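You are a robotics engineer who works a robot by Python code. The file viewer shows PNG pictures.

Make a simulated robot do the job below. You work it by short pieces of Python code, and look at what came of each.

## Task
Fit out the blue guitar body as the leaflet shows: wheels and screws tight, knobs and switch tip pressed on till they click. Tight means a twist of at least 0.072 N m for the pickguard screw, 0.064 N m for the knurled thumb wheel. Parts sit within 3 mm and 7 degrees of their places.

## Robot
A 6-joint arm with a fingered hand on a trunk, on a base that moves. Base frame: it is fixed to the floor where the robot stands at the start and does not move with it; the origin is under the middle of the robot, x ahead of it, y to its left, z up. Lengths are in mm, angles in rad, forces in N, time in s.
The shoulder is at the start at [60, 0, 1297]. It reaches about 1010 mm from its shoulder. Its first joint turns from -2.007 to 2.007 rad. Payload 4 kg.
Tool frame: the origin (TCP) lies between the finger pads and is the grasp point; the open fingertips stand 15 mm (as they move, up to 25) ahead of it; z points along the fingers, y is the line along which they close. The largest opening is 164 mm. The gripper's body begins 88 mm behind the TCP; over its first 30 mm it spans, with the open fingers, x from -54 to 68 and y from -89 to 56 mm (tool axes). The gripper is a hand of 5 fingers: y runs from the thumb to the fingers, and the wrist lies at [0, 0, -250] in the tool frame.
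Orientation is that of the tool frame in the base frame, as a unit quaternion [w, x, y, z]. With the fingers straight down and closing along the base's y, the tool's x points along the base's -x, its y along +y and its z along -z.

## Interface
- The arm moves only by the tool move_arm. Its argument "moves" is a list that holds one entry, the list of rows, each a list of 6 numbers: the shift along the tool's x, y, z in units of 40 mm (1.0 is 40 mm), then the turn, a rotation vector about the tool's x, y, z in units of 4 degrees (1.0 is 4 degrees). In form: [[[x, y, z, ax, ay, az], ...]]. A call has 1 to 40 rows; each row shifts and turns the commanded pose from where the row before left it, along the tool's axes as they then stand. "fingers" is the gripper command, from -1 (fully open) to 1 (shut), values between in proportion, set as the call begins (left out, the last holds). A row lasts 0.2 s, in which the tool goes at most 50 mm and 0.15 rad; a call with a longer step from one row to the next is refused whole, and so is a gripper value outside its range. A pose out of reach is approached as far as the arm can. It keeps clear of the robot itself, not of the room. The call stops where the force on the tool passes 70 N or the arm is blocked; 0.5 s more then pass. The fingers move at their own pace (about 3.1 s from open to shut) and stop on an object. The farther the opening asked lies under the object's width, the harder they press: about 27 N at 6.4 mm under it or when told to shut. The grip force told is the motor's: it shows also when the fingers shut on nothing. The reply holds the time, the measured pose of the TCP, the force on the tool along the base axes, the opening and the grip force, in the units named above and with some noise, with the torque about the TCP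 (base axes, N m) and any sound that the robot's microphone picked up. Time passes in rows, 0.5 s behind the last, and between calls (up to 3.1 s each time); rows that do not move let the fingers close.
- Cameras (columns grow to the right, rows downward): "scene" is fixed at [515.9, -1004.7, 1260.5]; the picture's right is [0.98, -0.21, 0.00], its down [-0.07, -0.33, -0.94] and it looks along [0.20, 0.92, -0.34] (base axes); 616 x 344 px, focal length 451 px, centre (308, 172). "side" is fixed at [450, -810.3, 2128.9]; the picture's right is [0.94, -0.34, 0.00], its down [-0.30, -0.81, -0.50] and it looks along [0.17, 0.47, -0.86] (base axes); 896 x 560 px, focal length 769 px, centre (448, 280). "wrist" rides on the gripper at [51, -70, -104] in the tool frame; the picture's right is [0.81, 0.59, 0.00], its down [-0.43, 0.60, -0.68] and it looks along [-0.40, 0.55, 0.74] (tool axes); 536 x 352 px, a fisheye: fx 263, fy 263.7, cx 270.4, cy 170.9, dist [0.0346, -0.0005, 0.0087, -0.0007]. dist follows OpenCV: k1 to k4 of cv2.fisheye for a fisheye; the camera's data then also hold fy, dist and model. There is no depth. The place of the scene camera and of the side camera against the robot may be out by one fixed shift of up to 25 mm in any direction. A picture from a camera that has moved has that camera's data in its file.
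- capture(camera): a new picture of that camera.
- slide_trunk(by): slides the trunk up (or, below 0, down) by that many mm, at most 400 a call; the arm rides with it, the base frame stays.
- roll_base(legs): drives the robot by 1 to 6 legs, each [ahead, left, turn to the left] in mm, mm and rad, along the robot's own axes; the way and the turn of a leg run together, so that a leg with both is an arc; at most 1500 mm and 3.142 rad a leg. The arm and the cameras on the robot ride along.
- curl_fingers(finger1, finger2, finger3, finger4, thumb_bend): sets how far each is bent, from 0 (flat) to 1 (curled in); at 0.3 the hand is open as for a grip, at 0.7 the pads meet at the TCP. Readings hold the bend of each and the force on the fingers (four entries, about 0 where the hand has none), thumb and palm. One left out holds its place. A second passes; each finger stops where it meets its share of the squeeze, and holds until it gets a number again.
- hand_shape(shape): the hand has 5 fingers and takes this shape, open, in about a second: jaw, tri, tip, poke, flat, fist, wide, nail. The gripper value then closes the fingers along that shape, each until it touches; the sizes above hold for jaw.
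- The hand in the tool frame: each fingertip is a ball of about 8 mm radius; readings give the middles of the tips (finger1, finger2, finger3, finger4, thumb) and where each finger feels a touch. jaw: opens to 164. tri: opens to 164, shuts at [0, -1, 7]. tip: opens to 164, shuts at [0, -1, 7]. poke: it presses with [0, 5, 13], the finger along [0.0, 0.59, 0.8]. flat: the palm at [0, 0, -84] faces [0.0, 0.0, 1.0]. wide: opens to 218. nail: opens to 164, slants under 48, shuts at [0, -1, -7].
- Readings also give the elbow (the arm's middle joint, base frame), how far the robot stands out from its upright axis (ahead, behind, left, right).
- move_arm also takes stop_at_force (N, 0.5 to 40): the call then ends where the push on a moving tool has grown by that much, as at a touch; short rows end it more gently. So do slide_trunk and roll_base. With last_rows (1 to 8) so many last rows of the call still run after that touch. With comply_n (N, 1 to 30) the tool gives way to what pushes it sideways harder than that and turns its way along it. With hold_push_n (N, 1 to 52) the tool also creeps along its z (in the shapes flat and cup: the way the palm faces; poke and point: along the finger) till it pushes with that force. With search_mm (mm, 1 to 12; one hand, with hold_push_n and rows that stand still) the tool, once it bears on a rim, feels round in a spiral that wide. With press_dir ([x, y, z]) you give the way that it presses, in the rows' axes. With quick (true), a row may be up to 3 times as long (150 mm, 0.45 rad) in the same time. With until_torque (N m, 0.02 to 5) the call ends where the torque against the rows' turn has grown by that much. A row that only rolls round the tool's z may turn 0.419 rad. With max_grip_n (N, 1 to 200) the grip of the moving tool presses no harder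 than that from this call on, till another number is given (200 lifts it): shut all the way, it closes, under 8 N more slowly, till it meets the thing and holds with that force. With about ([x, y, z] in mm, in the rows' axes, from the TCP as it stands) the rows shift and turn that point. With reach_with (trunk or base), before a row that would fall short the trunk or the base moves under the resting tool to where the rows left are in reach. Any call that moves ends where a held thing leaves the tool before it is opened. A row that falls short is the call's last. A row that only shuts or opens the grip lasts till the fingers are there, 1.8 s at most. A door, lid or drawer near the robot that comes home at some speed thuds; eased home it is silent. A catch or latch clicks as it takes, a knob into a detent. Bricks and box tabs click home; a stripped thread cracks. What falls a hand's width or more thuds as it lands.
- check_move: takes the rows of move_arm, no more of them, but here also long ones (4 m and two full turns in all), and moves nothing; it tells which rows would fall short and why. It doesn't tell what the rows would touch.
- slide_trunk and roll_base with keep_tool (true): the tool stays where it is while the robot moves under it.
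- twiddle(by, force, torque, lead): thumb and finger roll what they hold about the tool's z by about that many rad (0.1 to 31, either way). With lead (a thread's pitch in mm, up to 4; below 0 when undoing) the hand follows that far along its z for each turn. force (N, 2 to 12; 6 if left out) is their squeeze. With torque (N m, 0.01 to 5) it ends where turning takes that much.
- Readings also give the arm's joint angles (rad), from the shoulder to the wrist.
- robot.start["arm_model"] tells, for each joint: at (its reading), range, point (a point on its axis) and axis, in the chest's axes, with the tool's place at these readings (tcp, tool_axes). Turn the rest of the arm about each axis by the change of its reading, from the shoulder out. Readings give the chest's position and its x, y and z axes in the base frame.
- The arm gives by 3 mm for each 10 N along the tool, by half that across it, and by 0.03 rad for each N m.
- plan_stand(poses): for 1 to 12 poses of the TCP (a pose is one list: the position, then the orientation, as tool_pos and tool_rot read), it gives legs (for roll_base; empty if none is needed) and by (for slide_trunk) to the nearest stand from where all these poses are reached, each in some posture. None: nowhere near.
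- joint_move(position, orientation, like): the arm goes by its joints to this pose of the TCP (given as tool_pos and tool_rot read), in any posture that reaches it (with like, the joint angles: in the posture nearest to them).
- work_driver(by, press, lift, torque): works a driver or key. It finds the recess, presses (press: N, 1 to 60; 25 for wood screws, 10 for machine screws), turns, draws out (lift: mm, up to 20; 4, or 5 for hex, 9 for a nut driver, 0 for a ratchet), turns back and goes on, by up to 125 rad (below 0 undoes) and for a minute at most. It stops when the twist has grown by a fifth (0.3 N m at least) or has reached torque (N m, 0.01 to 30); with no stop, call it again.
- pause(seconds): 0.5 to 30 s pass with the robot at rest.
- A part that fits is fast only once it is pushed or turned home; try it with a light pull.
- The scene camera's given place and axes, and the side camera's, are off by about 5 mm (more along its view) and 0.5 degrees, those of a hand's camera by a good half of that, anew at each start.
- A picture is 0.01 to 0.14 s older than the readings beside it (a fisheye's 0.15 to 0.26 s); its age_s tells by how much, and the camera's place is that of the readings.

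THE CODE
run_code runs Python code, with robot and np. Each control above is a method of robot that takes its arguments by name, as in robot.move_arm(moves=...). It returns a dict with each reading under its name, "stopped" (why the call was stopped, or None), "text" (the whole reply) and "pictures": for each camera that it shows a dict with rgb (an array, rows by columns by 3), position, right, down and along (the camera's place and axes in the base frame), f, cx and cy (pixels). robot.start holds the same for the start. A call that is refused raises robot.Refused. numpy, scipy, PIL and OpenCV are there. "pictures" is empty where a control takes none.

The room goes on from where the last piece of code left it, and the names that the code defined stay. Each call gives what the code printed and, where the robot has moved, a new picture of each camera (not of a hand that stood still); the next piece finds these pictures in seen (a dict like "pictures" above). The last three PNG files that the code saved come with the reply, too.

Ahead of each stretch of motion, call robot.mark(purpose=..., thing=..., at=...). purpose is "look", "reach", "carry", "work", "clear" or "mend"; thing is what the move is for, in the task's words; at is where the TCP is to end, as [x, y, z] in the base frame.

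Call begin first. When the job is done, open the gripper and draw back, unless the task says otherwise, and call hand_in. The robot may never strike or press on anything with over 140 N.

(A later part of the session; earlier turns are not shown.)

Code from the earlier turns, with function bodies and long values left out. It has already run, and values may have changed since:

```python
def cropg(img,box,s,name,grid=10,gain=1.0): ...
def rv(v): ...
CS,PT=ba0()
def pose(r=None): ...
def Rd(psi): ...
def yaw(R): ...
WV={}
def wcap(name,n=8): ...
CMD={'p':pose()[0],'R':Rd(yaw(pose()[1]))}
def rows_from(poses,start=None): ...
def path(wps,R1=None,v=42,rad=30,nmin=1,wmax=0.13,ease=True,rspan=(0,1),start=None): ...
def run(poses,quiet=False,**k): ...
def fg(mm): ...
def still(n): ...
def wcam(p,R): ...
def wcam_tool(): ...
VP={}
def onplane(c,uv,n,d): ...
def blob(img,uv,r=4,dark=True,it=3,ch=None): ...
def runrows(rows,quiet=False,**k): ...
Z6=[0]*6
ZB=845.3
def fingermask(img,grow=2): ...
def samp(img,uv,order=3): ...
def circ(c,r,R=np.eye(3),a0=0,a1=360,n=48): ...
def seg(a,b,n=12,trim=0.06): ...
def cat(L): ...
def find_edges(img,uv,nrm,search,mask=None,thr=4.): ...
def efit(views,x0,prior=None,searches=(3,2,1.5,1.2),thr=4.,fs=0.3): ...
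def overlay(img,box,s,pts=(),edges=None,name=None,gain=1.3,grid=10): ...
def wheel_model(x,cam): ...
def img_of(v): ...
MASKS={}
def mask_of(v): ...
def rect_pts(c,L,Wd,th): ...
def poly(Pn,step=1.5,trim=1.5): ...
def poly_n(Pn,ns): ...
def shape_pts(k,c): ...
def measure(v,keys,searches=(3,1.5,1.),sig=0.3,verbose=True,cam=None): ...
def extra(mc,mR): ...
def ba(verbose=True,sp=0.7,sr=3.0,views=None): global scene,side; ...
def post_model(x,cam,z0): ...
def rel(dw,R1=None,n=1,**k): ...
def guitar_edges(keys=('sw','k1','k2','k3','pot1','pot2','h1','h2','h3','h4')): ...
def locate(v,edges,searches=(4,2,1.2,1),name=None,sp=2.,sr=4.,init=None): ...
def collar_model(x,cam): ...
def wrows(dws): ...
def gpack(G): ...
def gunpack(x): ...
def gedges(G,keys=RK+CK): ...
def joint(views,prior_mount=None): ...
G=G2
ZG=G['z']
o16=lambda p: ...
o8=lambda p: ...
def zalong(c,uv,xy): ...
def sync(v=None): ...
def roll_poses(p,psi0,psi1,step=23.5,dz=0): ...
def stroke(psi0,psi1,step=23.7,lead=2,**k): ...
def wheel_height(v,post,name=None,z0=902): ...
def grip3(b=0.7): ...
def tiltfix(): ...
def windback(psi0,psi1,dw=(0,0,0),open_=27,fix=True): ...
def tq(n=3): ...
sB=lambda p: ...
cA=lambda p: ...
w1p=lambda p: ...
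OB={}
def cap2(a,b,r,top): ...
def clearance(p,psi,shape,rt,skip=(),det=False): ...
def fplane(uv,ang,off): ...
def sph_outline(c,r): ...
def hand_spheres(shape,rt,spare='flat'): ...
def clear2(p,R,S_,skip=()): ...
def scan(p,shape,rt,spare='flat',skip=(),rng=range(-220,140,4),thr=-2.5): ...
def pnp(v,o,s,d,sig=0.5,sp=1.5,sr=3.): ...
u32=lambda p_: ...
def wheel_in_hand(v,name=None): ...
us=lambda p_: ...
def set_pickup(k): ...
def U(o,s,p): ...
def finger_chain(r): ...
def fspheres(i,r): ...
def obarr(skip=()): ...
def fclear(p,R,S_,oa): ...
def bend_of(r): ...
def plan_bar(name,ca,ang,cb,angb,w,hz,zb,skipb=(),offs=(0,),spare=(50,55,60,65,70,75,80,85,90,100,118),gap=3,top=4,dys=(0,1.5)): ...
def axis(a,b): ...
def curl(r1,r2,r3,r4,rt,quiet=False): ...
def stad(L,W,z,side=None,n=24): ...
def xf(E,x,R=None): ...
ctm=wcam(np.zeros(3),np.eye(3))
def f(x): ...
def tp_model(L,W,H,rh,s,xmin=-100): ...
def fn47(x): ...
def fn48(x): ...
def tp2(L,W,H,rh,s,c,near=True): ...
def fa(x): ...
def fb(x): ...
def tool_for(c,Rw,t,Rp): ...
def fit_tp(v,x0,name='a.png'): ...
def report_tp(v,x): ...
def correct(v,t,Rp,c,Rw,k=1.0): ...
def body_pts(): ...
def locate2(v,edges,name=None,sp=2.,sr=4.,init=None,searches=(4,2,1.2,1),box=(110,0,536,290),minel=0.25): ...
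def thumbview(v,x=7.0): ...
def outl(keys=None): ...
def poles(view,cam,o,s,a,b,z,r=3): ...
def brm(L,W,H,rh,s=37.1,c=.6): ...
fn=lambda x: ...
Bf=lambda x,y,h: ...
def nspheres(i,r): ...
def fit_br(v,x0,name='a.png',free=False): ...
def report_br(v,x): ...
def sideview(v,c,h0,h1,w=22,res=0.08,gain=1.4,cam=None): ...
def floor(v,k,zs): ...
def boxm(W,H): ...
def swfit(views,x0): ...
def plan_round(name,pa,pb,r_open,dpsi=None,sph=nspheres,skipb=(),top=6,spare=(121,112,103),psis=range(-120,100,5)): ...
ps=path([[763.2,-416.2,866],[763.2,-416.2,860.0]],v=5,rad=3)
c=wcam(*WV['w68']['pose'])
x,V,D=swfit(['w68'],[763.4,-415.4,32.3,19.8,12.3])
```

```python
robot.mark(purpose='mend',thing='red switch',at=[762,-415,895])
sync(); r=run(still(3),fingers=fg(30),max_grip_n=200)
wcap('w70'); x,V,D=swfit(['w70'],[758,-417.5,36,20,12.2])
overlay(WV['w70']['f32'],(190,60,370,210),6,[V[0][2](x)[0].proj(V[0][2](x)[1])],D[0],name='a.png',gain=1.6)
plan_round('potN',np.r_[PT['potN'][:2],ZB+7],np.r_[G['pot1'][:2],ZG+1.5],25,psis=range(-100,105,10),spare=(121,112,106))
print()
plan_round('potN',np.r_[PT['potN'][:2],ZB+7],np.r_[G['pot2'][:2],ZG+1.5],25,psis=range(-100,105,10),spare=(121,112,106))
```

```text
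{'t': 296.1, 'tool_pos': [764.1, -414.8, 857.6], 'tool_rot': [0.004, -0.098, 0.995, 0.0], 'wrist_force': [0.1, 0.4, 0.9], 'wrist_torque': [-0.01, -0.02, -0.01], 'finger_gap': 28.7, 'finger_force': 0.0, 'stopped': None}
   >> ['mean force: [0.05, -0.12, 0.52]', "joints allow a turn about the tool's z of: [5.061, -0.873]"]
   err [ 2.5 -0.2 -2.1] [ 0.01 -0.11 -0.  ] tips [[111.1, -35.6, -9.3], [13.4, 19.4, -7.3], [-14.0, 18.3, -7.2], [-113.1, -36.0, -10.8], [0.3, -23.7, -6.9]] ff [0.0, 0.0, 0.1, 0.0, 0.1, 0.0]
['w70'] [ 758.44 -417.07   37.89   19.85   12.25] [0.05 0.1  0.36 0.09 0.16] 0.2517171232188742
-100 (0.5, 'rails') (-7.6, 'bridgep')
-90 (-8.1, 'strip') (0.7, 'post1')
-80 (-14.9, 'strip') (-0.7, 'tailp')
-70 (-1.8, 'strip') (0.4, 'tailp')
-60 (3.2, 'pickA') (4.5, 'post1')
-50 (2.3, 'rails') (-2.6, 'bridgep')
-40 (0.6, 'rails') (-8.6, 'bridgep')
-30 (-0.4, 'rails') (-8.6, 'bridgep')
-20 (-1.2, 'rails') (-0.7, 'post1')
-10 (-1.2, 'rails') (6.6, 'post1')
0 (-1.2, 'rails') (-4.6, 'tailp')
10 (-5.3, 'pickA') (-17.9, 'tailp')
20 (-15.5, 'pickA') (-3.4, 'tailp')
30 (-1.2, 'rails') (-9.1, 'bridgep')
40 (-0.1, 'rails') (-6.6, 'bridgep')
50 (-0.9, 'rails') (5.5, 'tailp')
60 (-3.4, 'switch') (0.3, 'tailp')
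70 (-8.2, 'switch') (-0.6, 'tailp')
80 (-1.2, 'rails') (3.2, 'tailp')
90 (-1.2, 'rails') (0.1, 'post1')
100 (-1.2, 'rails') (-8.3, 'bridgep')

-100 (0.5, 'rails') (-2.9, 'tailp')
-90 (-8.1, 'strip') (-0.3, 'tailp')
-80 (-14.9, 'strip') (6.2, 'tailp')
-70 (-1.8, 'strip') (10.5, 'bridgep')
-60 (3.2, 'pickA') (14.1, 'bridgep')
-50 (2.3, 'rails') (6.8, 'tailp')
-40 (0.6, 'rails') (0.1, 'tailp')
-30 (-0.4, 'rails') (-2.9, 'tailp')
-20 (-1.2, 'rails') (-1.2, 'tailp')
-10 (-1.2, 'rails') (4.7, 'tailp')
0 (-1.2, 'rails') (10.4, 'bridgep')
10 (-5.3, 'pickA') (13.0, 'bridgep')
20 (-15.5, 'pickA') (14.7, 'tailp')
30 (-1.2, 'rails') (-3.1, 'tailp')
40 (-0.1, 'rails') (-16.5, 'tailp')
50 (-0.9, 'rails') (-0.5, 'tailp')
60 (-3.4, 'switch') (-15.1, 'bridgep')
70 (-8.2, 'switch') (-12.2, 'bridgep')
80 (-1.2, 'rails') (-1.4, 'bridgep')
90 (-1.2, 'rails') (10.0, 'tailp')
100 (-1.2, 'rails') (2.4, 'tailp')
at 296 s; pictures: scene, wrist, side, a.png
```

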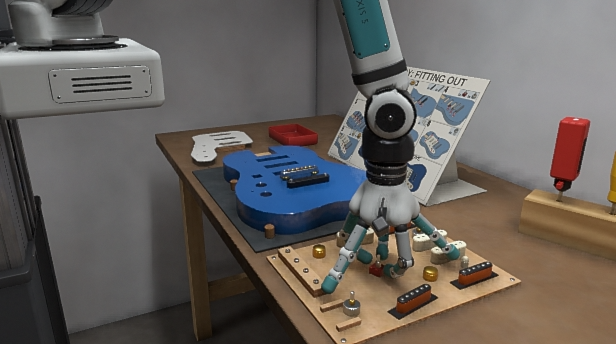

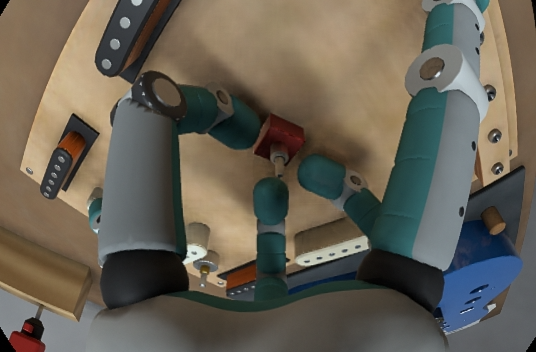

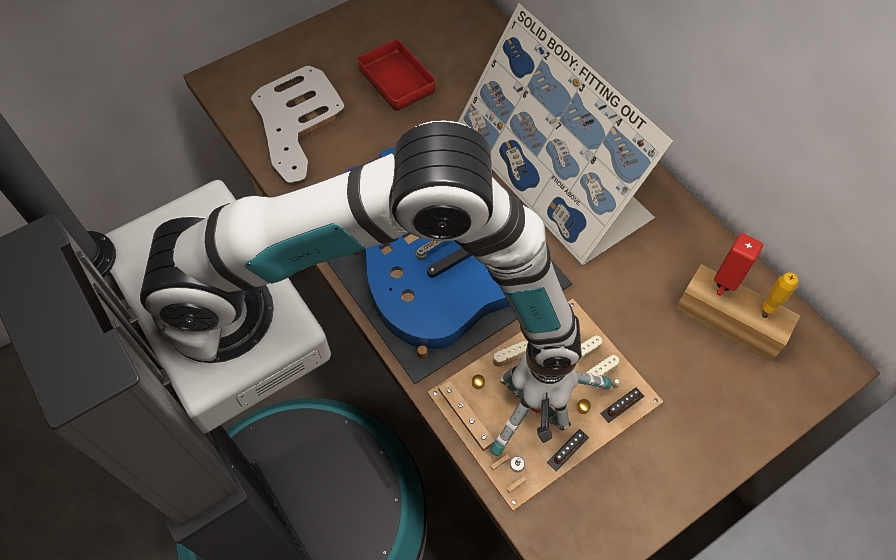

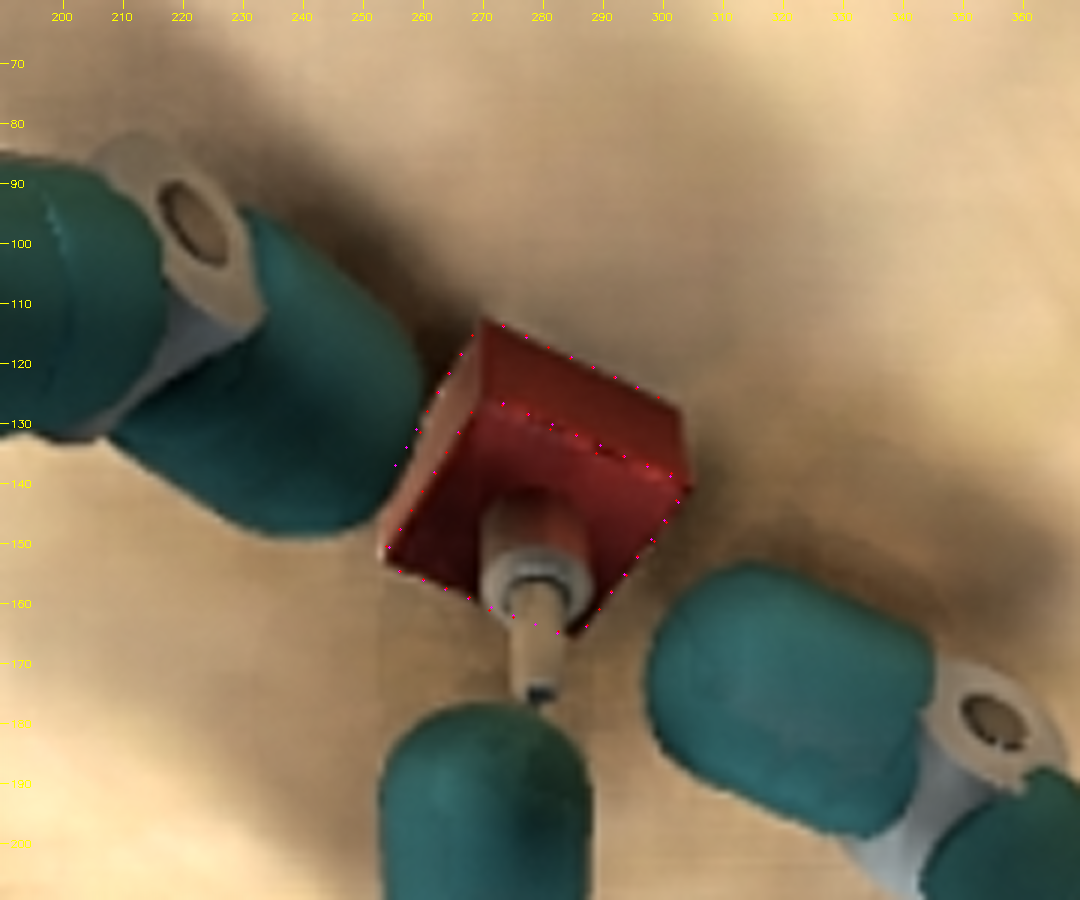

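```python
PT['swc']=np.array([757.9,-417.4,857.6]); asw=37.9
def set_switch(c,a):
    q=rect_pts([c[0],c[1],0],17,17,np.radians(a)); OB['switch']=[cap2(q[i],q[(i+1)%4],2,857.7) for i in range(4)]+[cap2(c,c,8,857.7),cap2(c,c,4.5,867),cap2(c,c,2.3,880)]
set_switch(PT['swc'],asw)
p0=CMD['p'].copy(); tg=np.r_[PT['potN'][:2],872]
robot.mark(purpose='reach',thing='pot',at=[tg[0],tg[1],852])
ps=path([[761,-416,895],[tg[0],tg[1],895],tg],Rd(-59),v=22,rad=16,rspan=(.17,.8))
r=run(ps+[ps[-1]],fingers=fg(34))
def fit_pot(v,x0,name='a.png',box=(200,70,350,200),cam=None,tilt=False,H=14.3,mask=None):
    """x: centre of the top face (3), radius, tilt x, tilt y (1/100 rad); in the frame of cam"""
    cam=cam or wcam(*WV[v]['pose']); img=WV[v]['f32']; m=fingermask(img)
    if mask is not None: m=m|mask
    d=cam.c-np.array(x0[:3]); az=np.degrees(np.arctan2(d[1],d[0])); sg=-np.sign(d[2])
    def fn(x):
        R=rv(np.array([x[4],x[5],0])/100); E=cat([circ([0,0,sg*.4],x[3]-.3,a0=az+100,a1=az+260,n=30),circ([0,0,sg*(H-.3)],x[3]-.2,a0=az-80,a1=az+80,n=30)])
        return cam,E[0]@R.T+x[:3],E[1]@R.T
    x0=np.array(x0,float); s_=np.array([3,3,2 if tilt else .2,.3,6 if tilt else .1,6 if tilt else .1])
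    x,sd,D,rms=efit([(img,m,fn)],x0,prior=lambda x:(x-x0)/s_*2,searches=(4,2.5,1.5,1),thr=4); print('pot',x,sd,rms,D[0][1].sum())
    if name: overlay(img,box,7,[cam.proj(fn(x)[1])],D[0],name=name,gain=1.5)
    return x
wcap('w71'); x=fit_pot('w71',[*PT['potN'][:2],ZB+14.3,11.8,0,0])
```

```text
{'t': 300.1, 'tool_pos': [688.1, -504.3, 870.8], 'tool_rot': [0.002, 0.495, 0.869, 0.003], 'wrist_force': [-0.4, -0.1, -0.6], 'wrist_torque': [0.01, 0.0, 0.02], 'finger_gap': 32.8, 'finger_force': 0.1, 'stopped': None}
   >> ["joints allow a turn about the tool's z of: [4.189, -1.745]"]
   err [ 0.66 -1.64 -1.2 ] [ 0.19 -0.37 -0.33] tips [[111.1, -35.6, -9.3], [13.9, 20.8, -7.0], [-13.8, 19.9, -7.3], [-113.1, -36.0, -10.8], [-1.1, -24.8, -7.0]] ff [0.0, 0.0, 0.0, 0.0, 0.0, 0.0]
pot [ 687.09 -502.82  859.6    11.94    0.      0.  ] [0.08 0.05 0.1  0.04 0.05 0.05] 0.25953678668098135 49
at 300 s; pictures: scene, wrist, side, a.png
```

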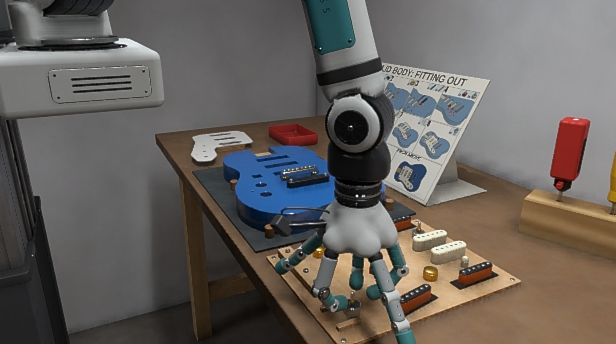

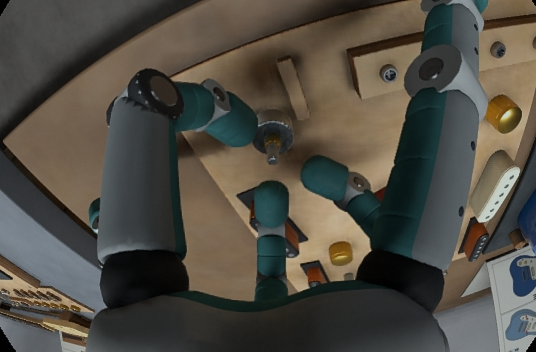

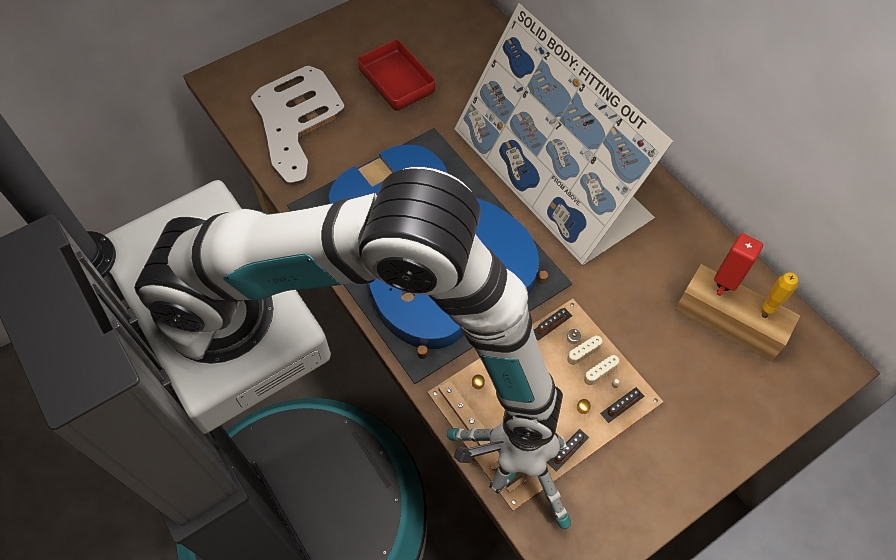

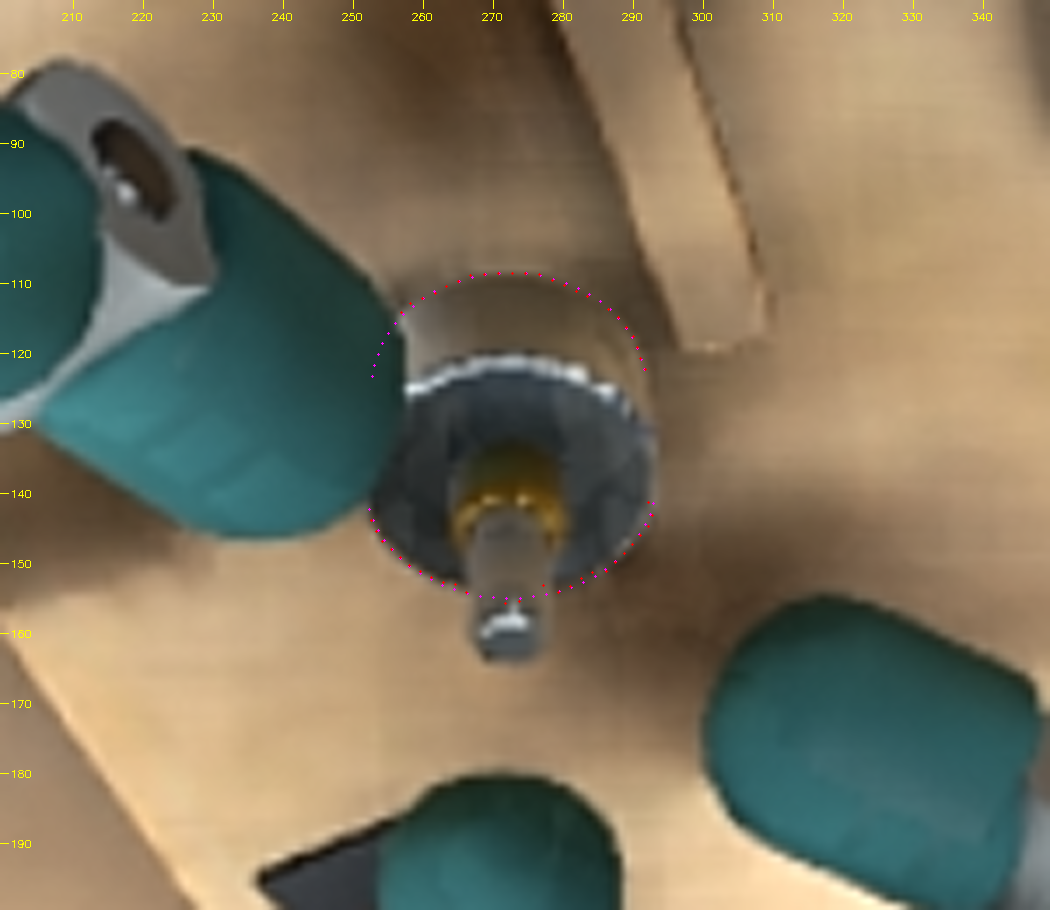

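```python
ps=path([[686.7,-501.8,857],[686.7,-501.8,850.8]],v=5,rad=3); r=run(ps+[ps[-1]],stop_at_force=3)
wcap('w72'); x=fit_pot('w72',[687.1,-502.8,ZB+14.3,11.9,0,0]); print(x[:3]-pose()[0])
```

```text
{'t': 301.8, 'tool_pos': [687.9, -503.3, 848.0], 'tool_rot': [0.002, 0.495, 0.869, 0.002], 'wrist_force': [-1.0, -0.2, 0.5], 'wrist_torque': [-0.02, 0.03, -0.02], 'finger_gap': 32.8, 'finger_force': 0.0, 'stopped': None}
   >> ["joints allow a turn about the tool's z of: [4.189, -1.92]"]
   err [ 1.2 -1.5 -2.8] [ 0.09 -0.31 -0.33] tips [[111.1, -35.6, -9.3], [13.9, 20.8, -7.0], [-13.8, 19.9, -7.3], [-113.1, -36.0, -10.8], [-1.1, -24.8, -7.0]] ff [0.0, 0.0, 0.1, 0.0, 0.1, 0.0]
pot [ 686.13 -502.81  859.57   11.66    0.      0.  ] [0.09 0.05 0.1  0.03 0.05 0.05] 0.25323094885492486 49
[-1.77  0.49 11.57]
at 302 s; pictures: scene, wrist, side, a.png
```

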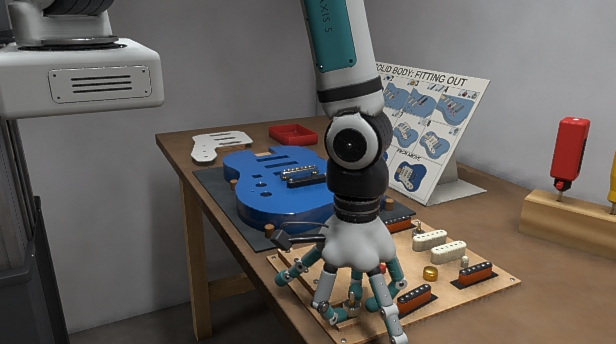

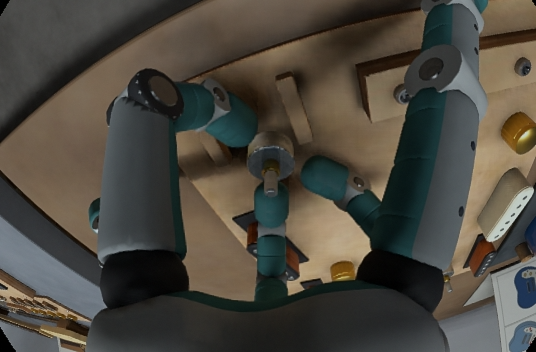

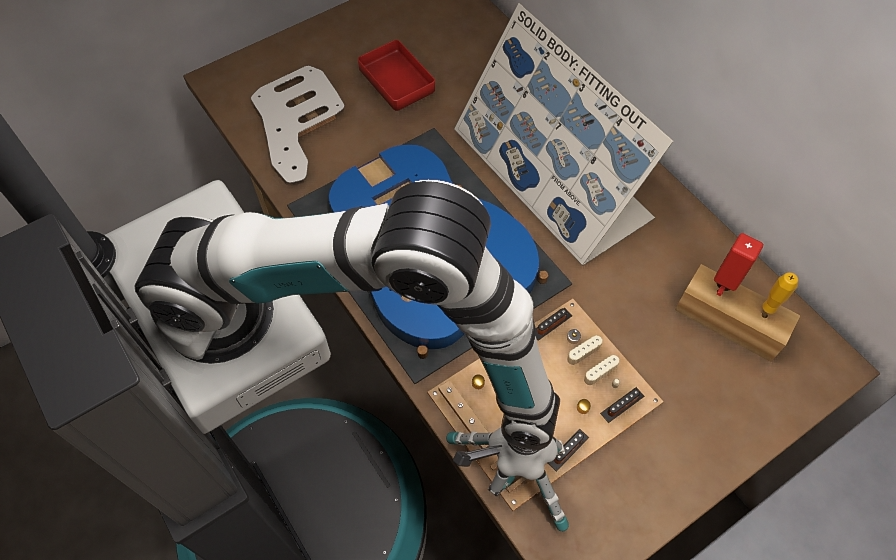

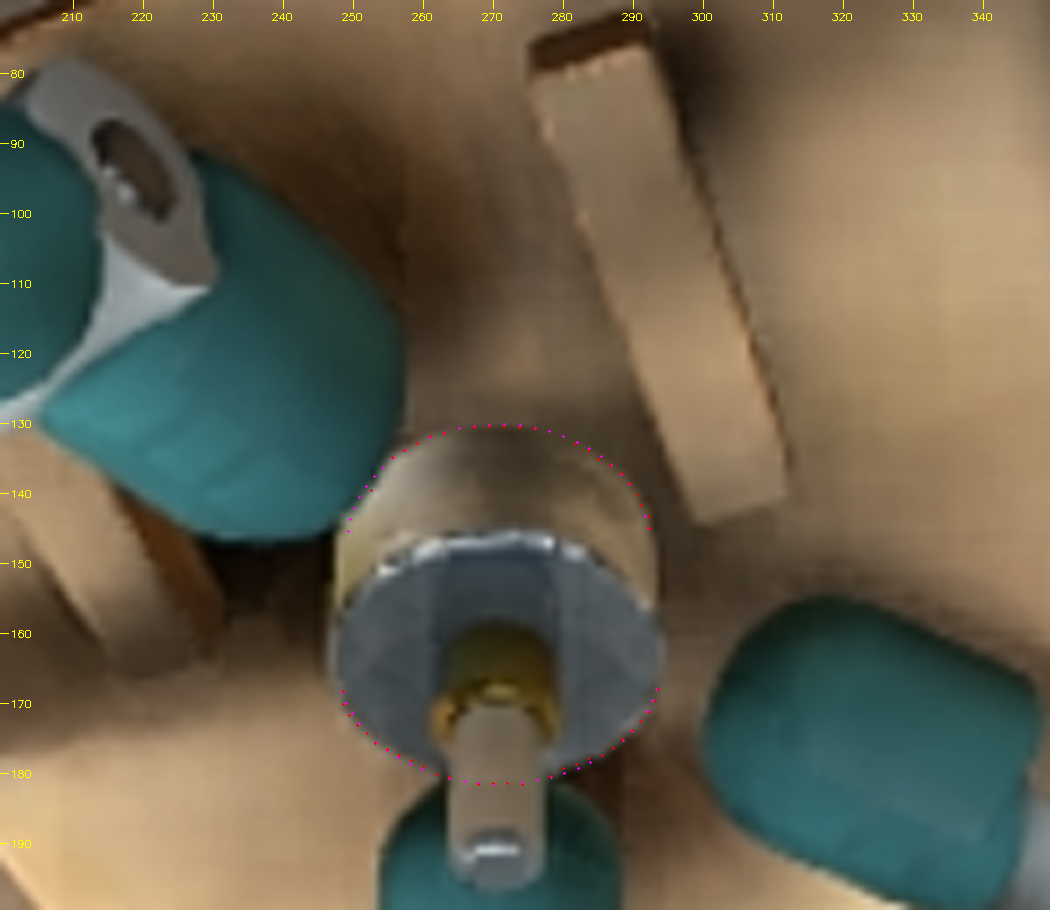

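```python
r=run(path([CMD['p']+[-.3,0,.6]],nmin=2)+[(CMD['p']+[-.3,0,.6],CMD['R'])]*2,fingers=1,max_grip_n=7)
r=curl(0,None,None,0,None)
robot.mark(purpose='carry',thing='pot',at=[G['pot1'][0],G['pot1'][1],892])
r=run(path([CMD['p']+[0,0,18]],v=8))
wcap('w73'); xp=fit_pot('w73',[0,-1,-9.5,11.85,0,0],cam=ctm,tilt=True)
```

```text
{'t': 303.5, 'tool_pos': [688.8, -504.7, 849.4], 'tool_rot': [0.003, 0.495, 0.869, 0.002], 'wrist_force': [-0.6, 0.5, -0.1], 'wrist_torque': [0.03, 0.04, -0.01], 'finger_gap': 21.0, 'finger_force': 5.9, 'stopped': None}
   >> ['mean force: [-0.34, 0.18, 0.41]', 'touch: [-, [6.4, 8.5, -7.8], [-8.4, 8.5, -7.9], -, [-1.1, -12.5, -7.9]]', "joints allow a turn about the tool's z of: [4.189, -1.92]"]
   err [ 2.4 -2.9 -2. ] [ 0.03 -0.41 -0.33] tips [[100.0, -33.3, -1.2], [11.1, 13.4, -8.5], [-9.6, 14.6, -8.7], [-98.4, -32.5, -0.2], [0.4, -18.0, -8.6]] ff [0.1, 2.1, 2.8, 0.0, 4.4, 0.1]
{'t': 304.5, 'tool_pos': [688.8, -504.9, 849.6], 'tool_rot': [0.003, 0.495, 0.869, 0.002], 'wrist_force': [0.1, -0.8, 0.1], 'wrist_torque': [-0.01, 0.0, -0.03], 'finger_gap': 89.2, 'finger_force': 4.7, 'stopped': None}
   >> ['mean force: [0.02, -0.04, -0.01]', 'touch: [-, [6.0, 8.8, -7.7], [-7.9, 8.8, -8.1], -, [-1.3, -12.1, -8.2]]']
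   r [108.64  17.56  17.38 107.37  18.  ] z [-2.3 -8.1 -8.1 -0.9 -8.6] ff [0.0, 2.3, 2.9, 0.1, 4.6, 0.0] [0.14, 0.71, 0.71, 0.15, 0.59]
{'t': 305.7, 'tool_pos': [688.4, -502.8, 867.9], 'tool_rot': [0.003, 0.495, 0.869, 0.001], 'wrist_force': [-0.1, -0.3, -0.1], 'wrist_torque': [0.0, 0.02, 0.03], 'finger_gap': 90.1, 'finger_force': 4.7, 'stopped': None}
   >> ['touch: [-, [5.8, 9.0, -7.1], [-7.6, 9.0, -8.3], -, [-1.0, -12.1, -7.7]]', "joints allow a turn about the tool's z of: [4.189, -1.92]"]
   err [ 2.  -1.  -1.5] [-0.07 -0.36 -0.33] tips [[103.3, -34.7, -3.1], [9.9, 14.5, -8.1], [-10.7, 13.7, -8.1], [-102.2, -32.9, -0.9], [0.4, -18.0, -8.6]] ff [0.0, 2.4, 2.7, 0.1, 4.5, 0.0]
pot [ -1.     1.12 -10.65  11.93  -1.07   2.5 ] [0.35 0.48 0.67 0.1  2.63 1.77] 0.20446889671277066 26
at 306 s; pictures: scene, wrist, side, a.png
```

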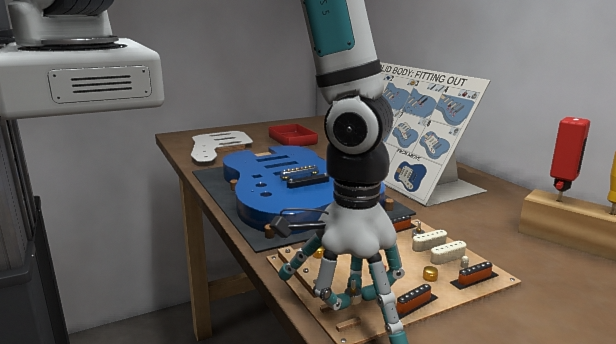

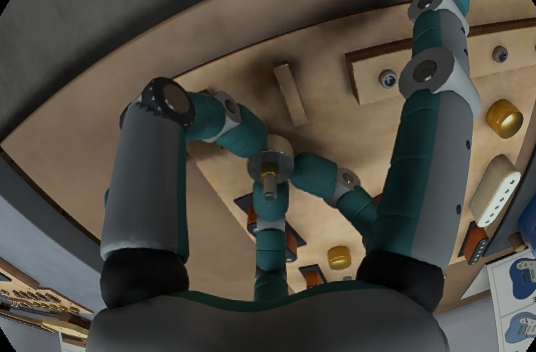

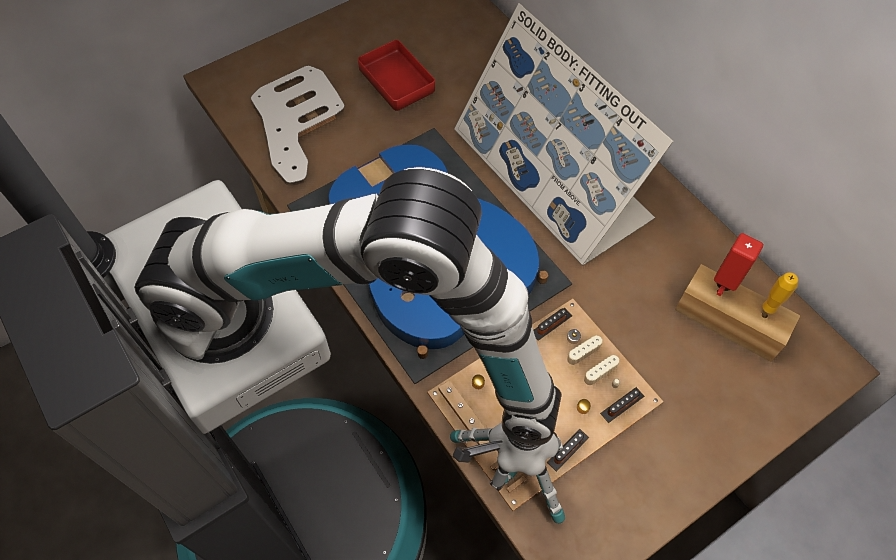

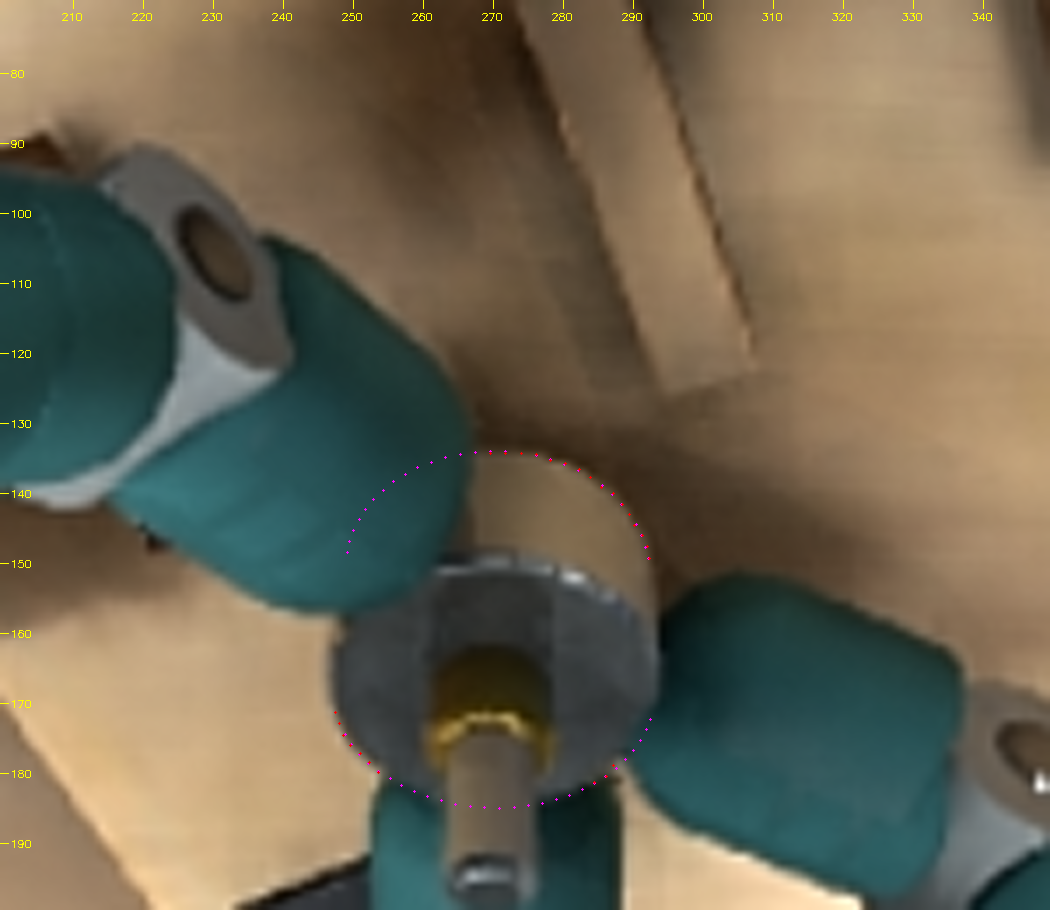

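```python
r=run(path([CMD['p']+[0,3,16]],v=8),max_grip_n=60)
print(r['finger forces'])
```

```text
{'t': 306.8, 'tool_pos': [687.9, -500.7, 884.2], 'tool_rot': [0.003, 0.495, 0.869, 0.001], 'wrist_force': [0.0, 0.4, 0.1], 'wrist_torque': [-0.02, -0.01, -0.03], 'finger_gap': 97.5, 'finger_force': 4.7, 'stopped': None}
   >> ['touch: [-, [5.5, 8.9, -8.0], [-7.5, 7.9, -8.4], -, [-1.5, -12.1, -7.9]]', "joints allow a turn about the tool's z of: [4.189, -1.92]"]
   err [ 1.5 -1.9 -1.2] [-0.07 -0.36 -0.33] tips [[111.2, -35.8, -9.7], [9.9, 14.5, -8.1], [-10.7, 13.7, -8.1], [-106.0, -35.1, -5.4], [0.4, -18.0, -8.6]] ff [0.1, 2.4, 2.8, 0.1, 4.7, 0.0]
[0.1, 2.4, 2.8, 0.1, 4.7, 0.0]
at 307 s; pictures: scene, wrist, side
```

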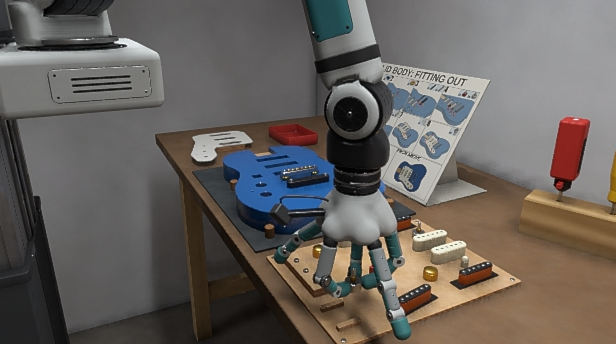

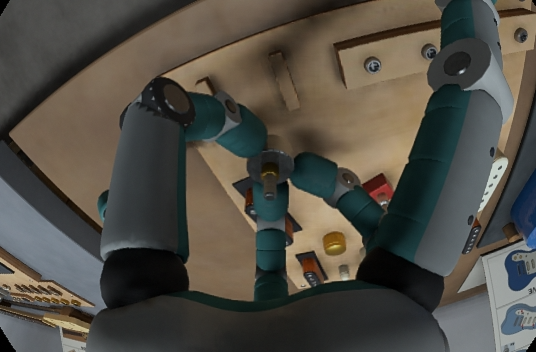

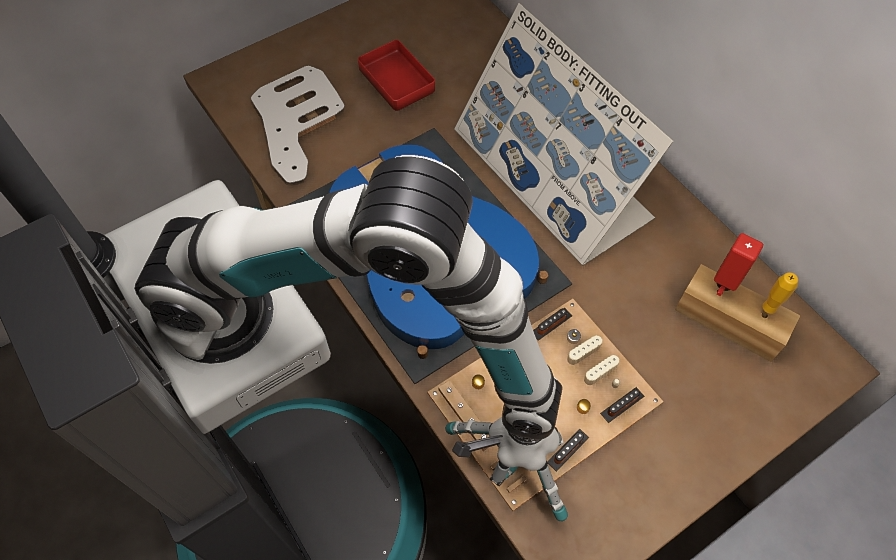

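```python
Rt=Rd(-60); tg=np.r_[G['pot1'][:2],ZG+3.7+7]-Rt@np.r_[xp[:2],0]
p0=CMD['p'].copy(); ps=path([[p0[0]-5,p0[1]+20,930],[tg[0]+2,tg[1]-15,930],tg+[0,0,5],tg],Rt,v=40,rad=35)
r=run(ps+[ps[-1]],max_grip_n=200)
wcap('w74',12); xp=fit_pot('w74',xp,cam=ctm,tilt=True); MASKS['w74']=fingermask(WV['w74']['f32'])
locate2('w74',gedges(G,['k1','k2','k3','sw','pot1','pot2','h4']),name='b.png')
def rep(v,x,tgt,H):
    p,R=VP[v]; b=p+R@(x[:3]+rv(np.r_[x[4:6],0]/100)@[0,0,H]); print('bottom',b,'off',b[:2]-np.array(tgt[:2])); return b
b=rep('w74',xp,G['pot1'],14.3)
```

```text
{'t': 310.9, 'tool_pos': [609.7, -106.0, 899.3], 'tool_rot': [-0.002, 0.499, 0.866, 0.001], 'wrist_force': [0.3, -0.3, 0.6], 'wrist_torque': [-0.01, 0.0, 0.0], 'finger_gap': 97.5, 'finger_force': 4.5, 'stopped': None}
   >> ['touch: [-, [5.9, 8.8, -7.8], [-7.1, 9.5, -8.6], -, [-0.8, -12.0, -7.7]]', "joints allow a turn about the tool's z of: [3.142, -3.142]"]
   err [ 1.61 -3.64 -1.51] [0.21 0.14 0.1 ] tips [[111.2, -35.8, -9.7], [9.9, 14.5, -8.1], [-10.7, 13.7, -8.1], [-109.7, -36.2, -8.3], [0.4, -18.0, -8.6]] ff [0.0, 2.3, 2.6, 0.1, 4.1, 0.0]
pot [ -1.22   1.44 -10.3   11.87  -2.17   3.59] [0.39 0.49 0.7  0.1  2.72 2.18] 0.20767155392204176 22
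locate w74 [ 0.32 -0.51  0.45  0.13 -0.17  0.63] [0.1  0.05 0.12 0.68 1.21 0.6 ] rms 0.25 n 141
bottom [ 611.88 -106.23  895.76] off [ 2.32 -3.56]
at 311 s; pictures: scene, wrist, side, a.png, b.png
```

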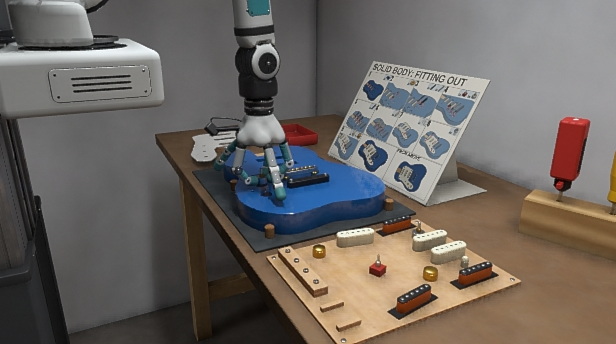

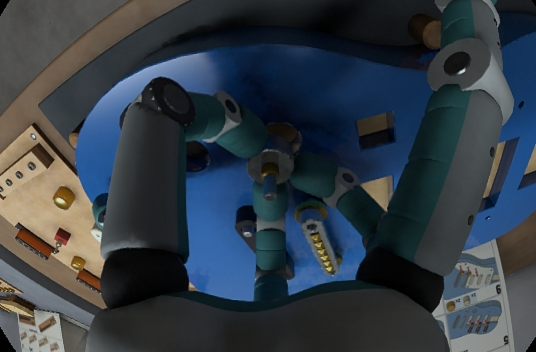

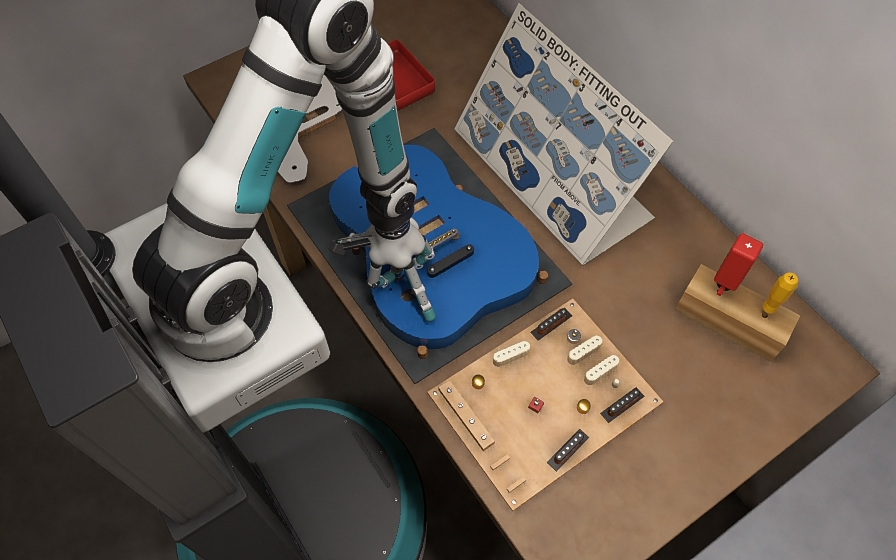

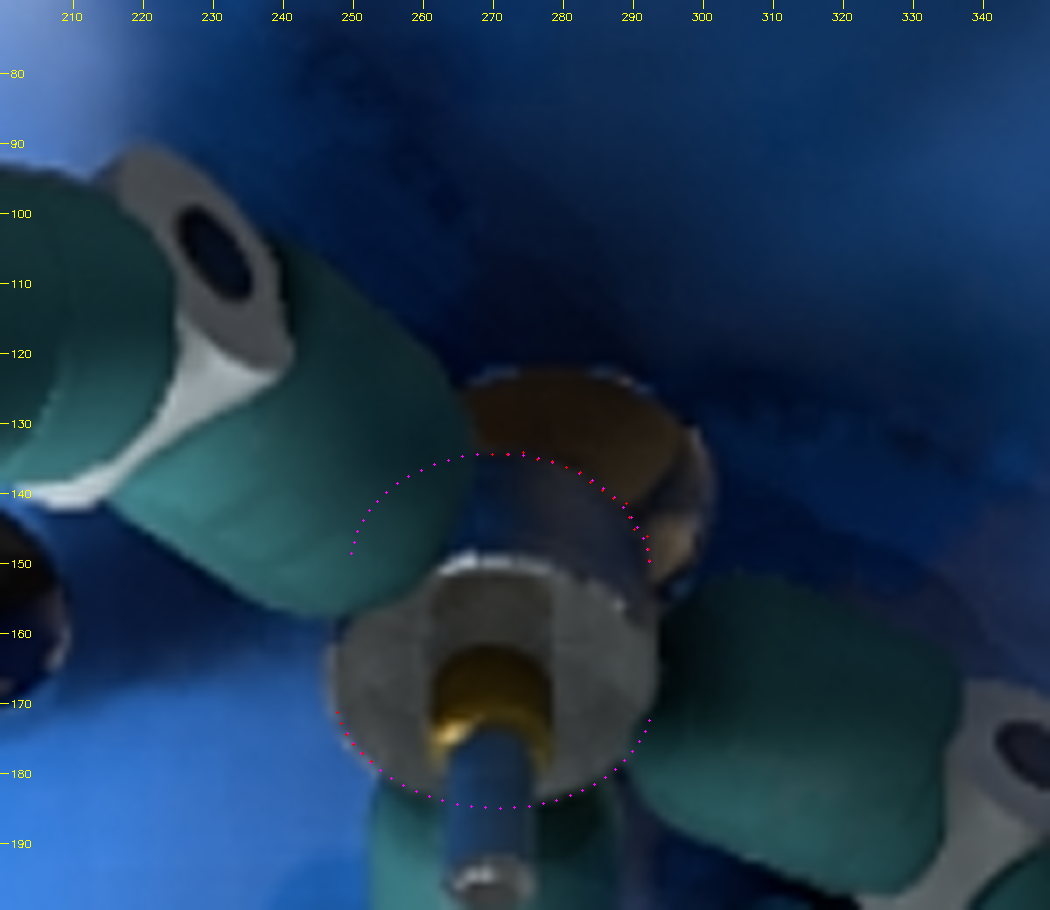

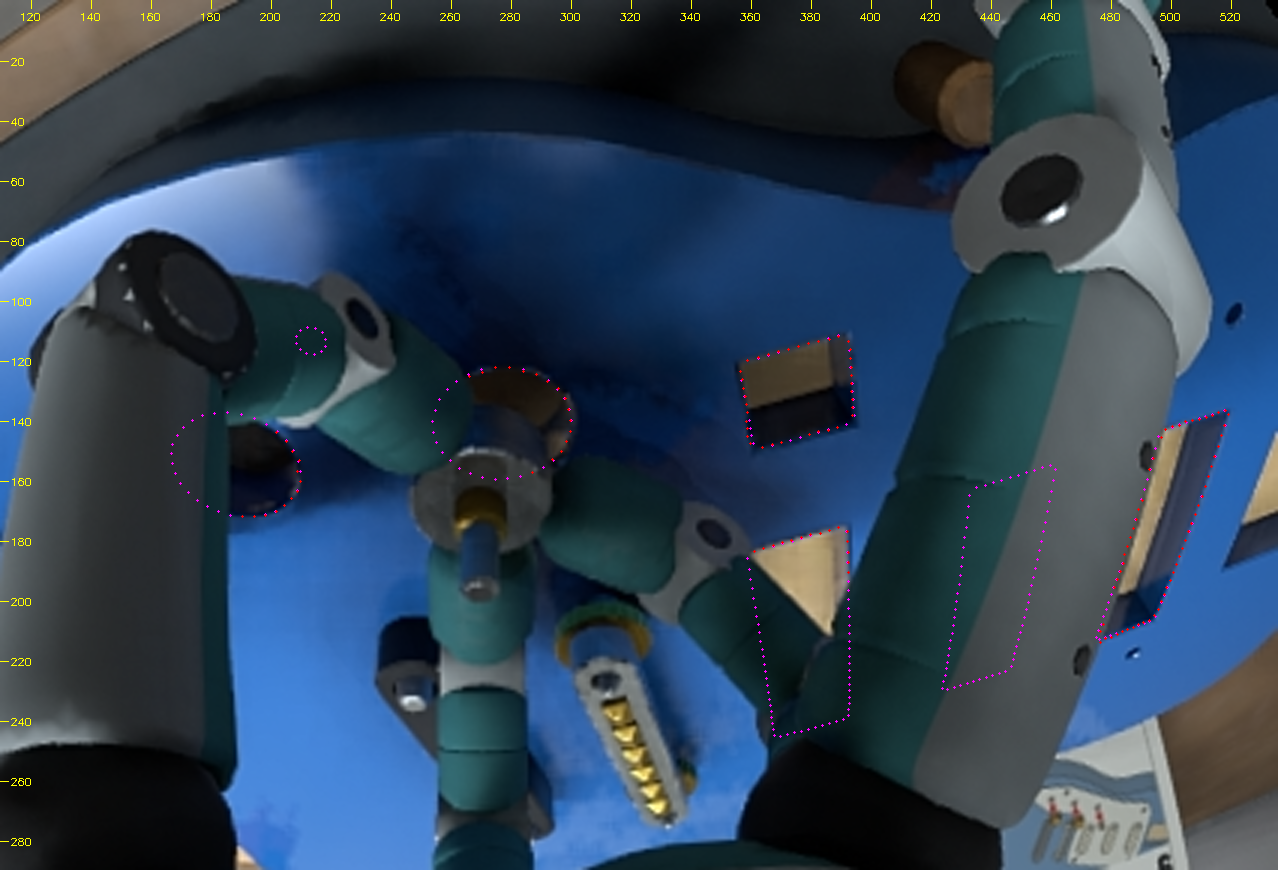

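```python
ps=path([CMD['p']+[-2.0,3.0,-3.3]],v=2.5); r=run(ps+[ps[-1]],stop_at_force=3)
wcap('w75',12); xp=fit_pot('w75',xp,cam=ctm,tilt=True); MASKS['w75']=fingermask(WV['w75']['f32'])
locate2('w75',gedges(G,['k1','k2','k3','sw','pot1','pot2']))
b=rep('w75',xp,G['pot1'],14.3)
```

```text
{'t': 312.0, 'tool_pos': [609.3, -100.9, 894.2], 'tool_rot': [-0.002, 0.499, 0.866, 0.001], 'wrist_force': [0.6, -1.1, 0.2], 'wrist_torque': [0.02, -0.01, -0.01], 'finger_gap': 97.5, 'finger_force': 4.3, 'stopped': None}
   >> ['touch: [-, [5.5, 9.2, -7.7], [-8.2, 8.9, -7.9], -, [-0.6, -11.7, -7.9]]', "joints allow a turn about the tool's z of: [3.142, -3.142]"]
   err [ 3.21 -1.54 -3.31] [0.21 0.14 0.1 ] tips [[111.2, -35.8, -9.7], [9.9, 14.5, -8.1], [-10.7, 13.7, -8.1], [-109.7, -36.2, -8.3], [0.4, -18.0, -8.6]] ff [0.1, 2.3, 2.6, 0.0, 4.3, 0.0]
pot [ -1.38   1.46 -10.07  11.83  -2.6    4.06] [0.39 0.49 0.7  0.1  2.7  2.18] 0.11588906849280989 22
locate w75 [ 0.21 -0.77  0.91  0.77 -1.16  1.86] [0.09 0.04 0.1  0.64 1.16 0.59] rms 0.28 n 146
bottom [ 611.49 -101.42  890.89] off [1.93 1.24]
at 312 s; pictures: scene, wrist, side, a.png
```

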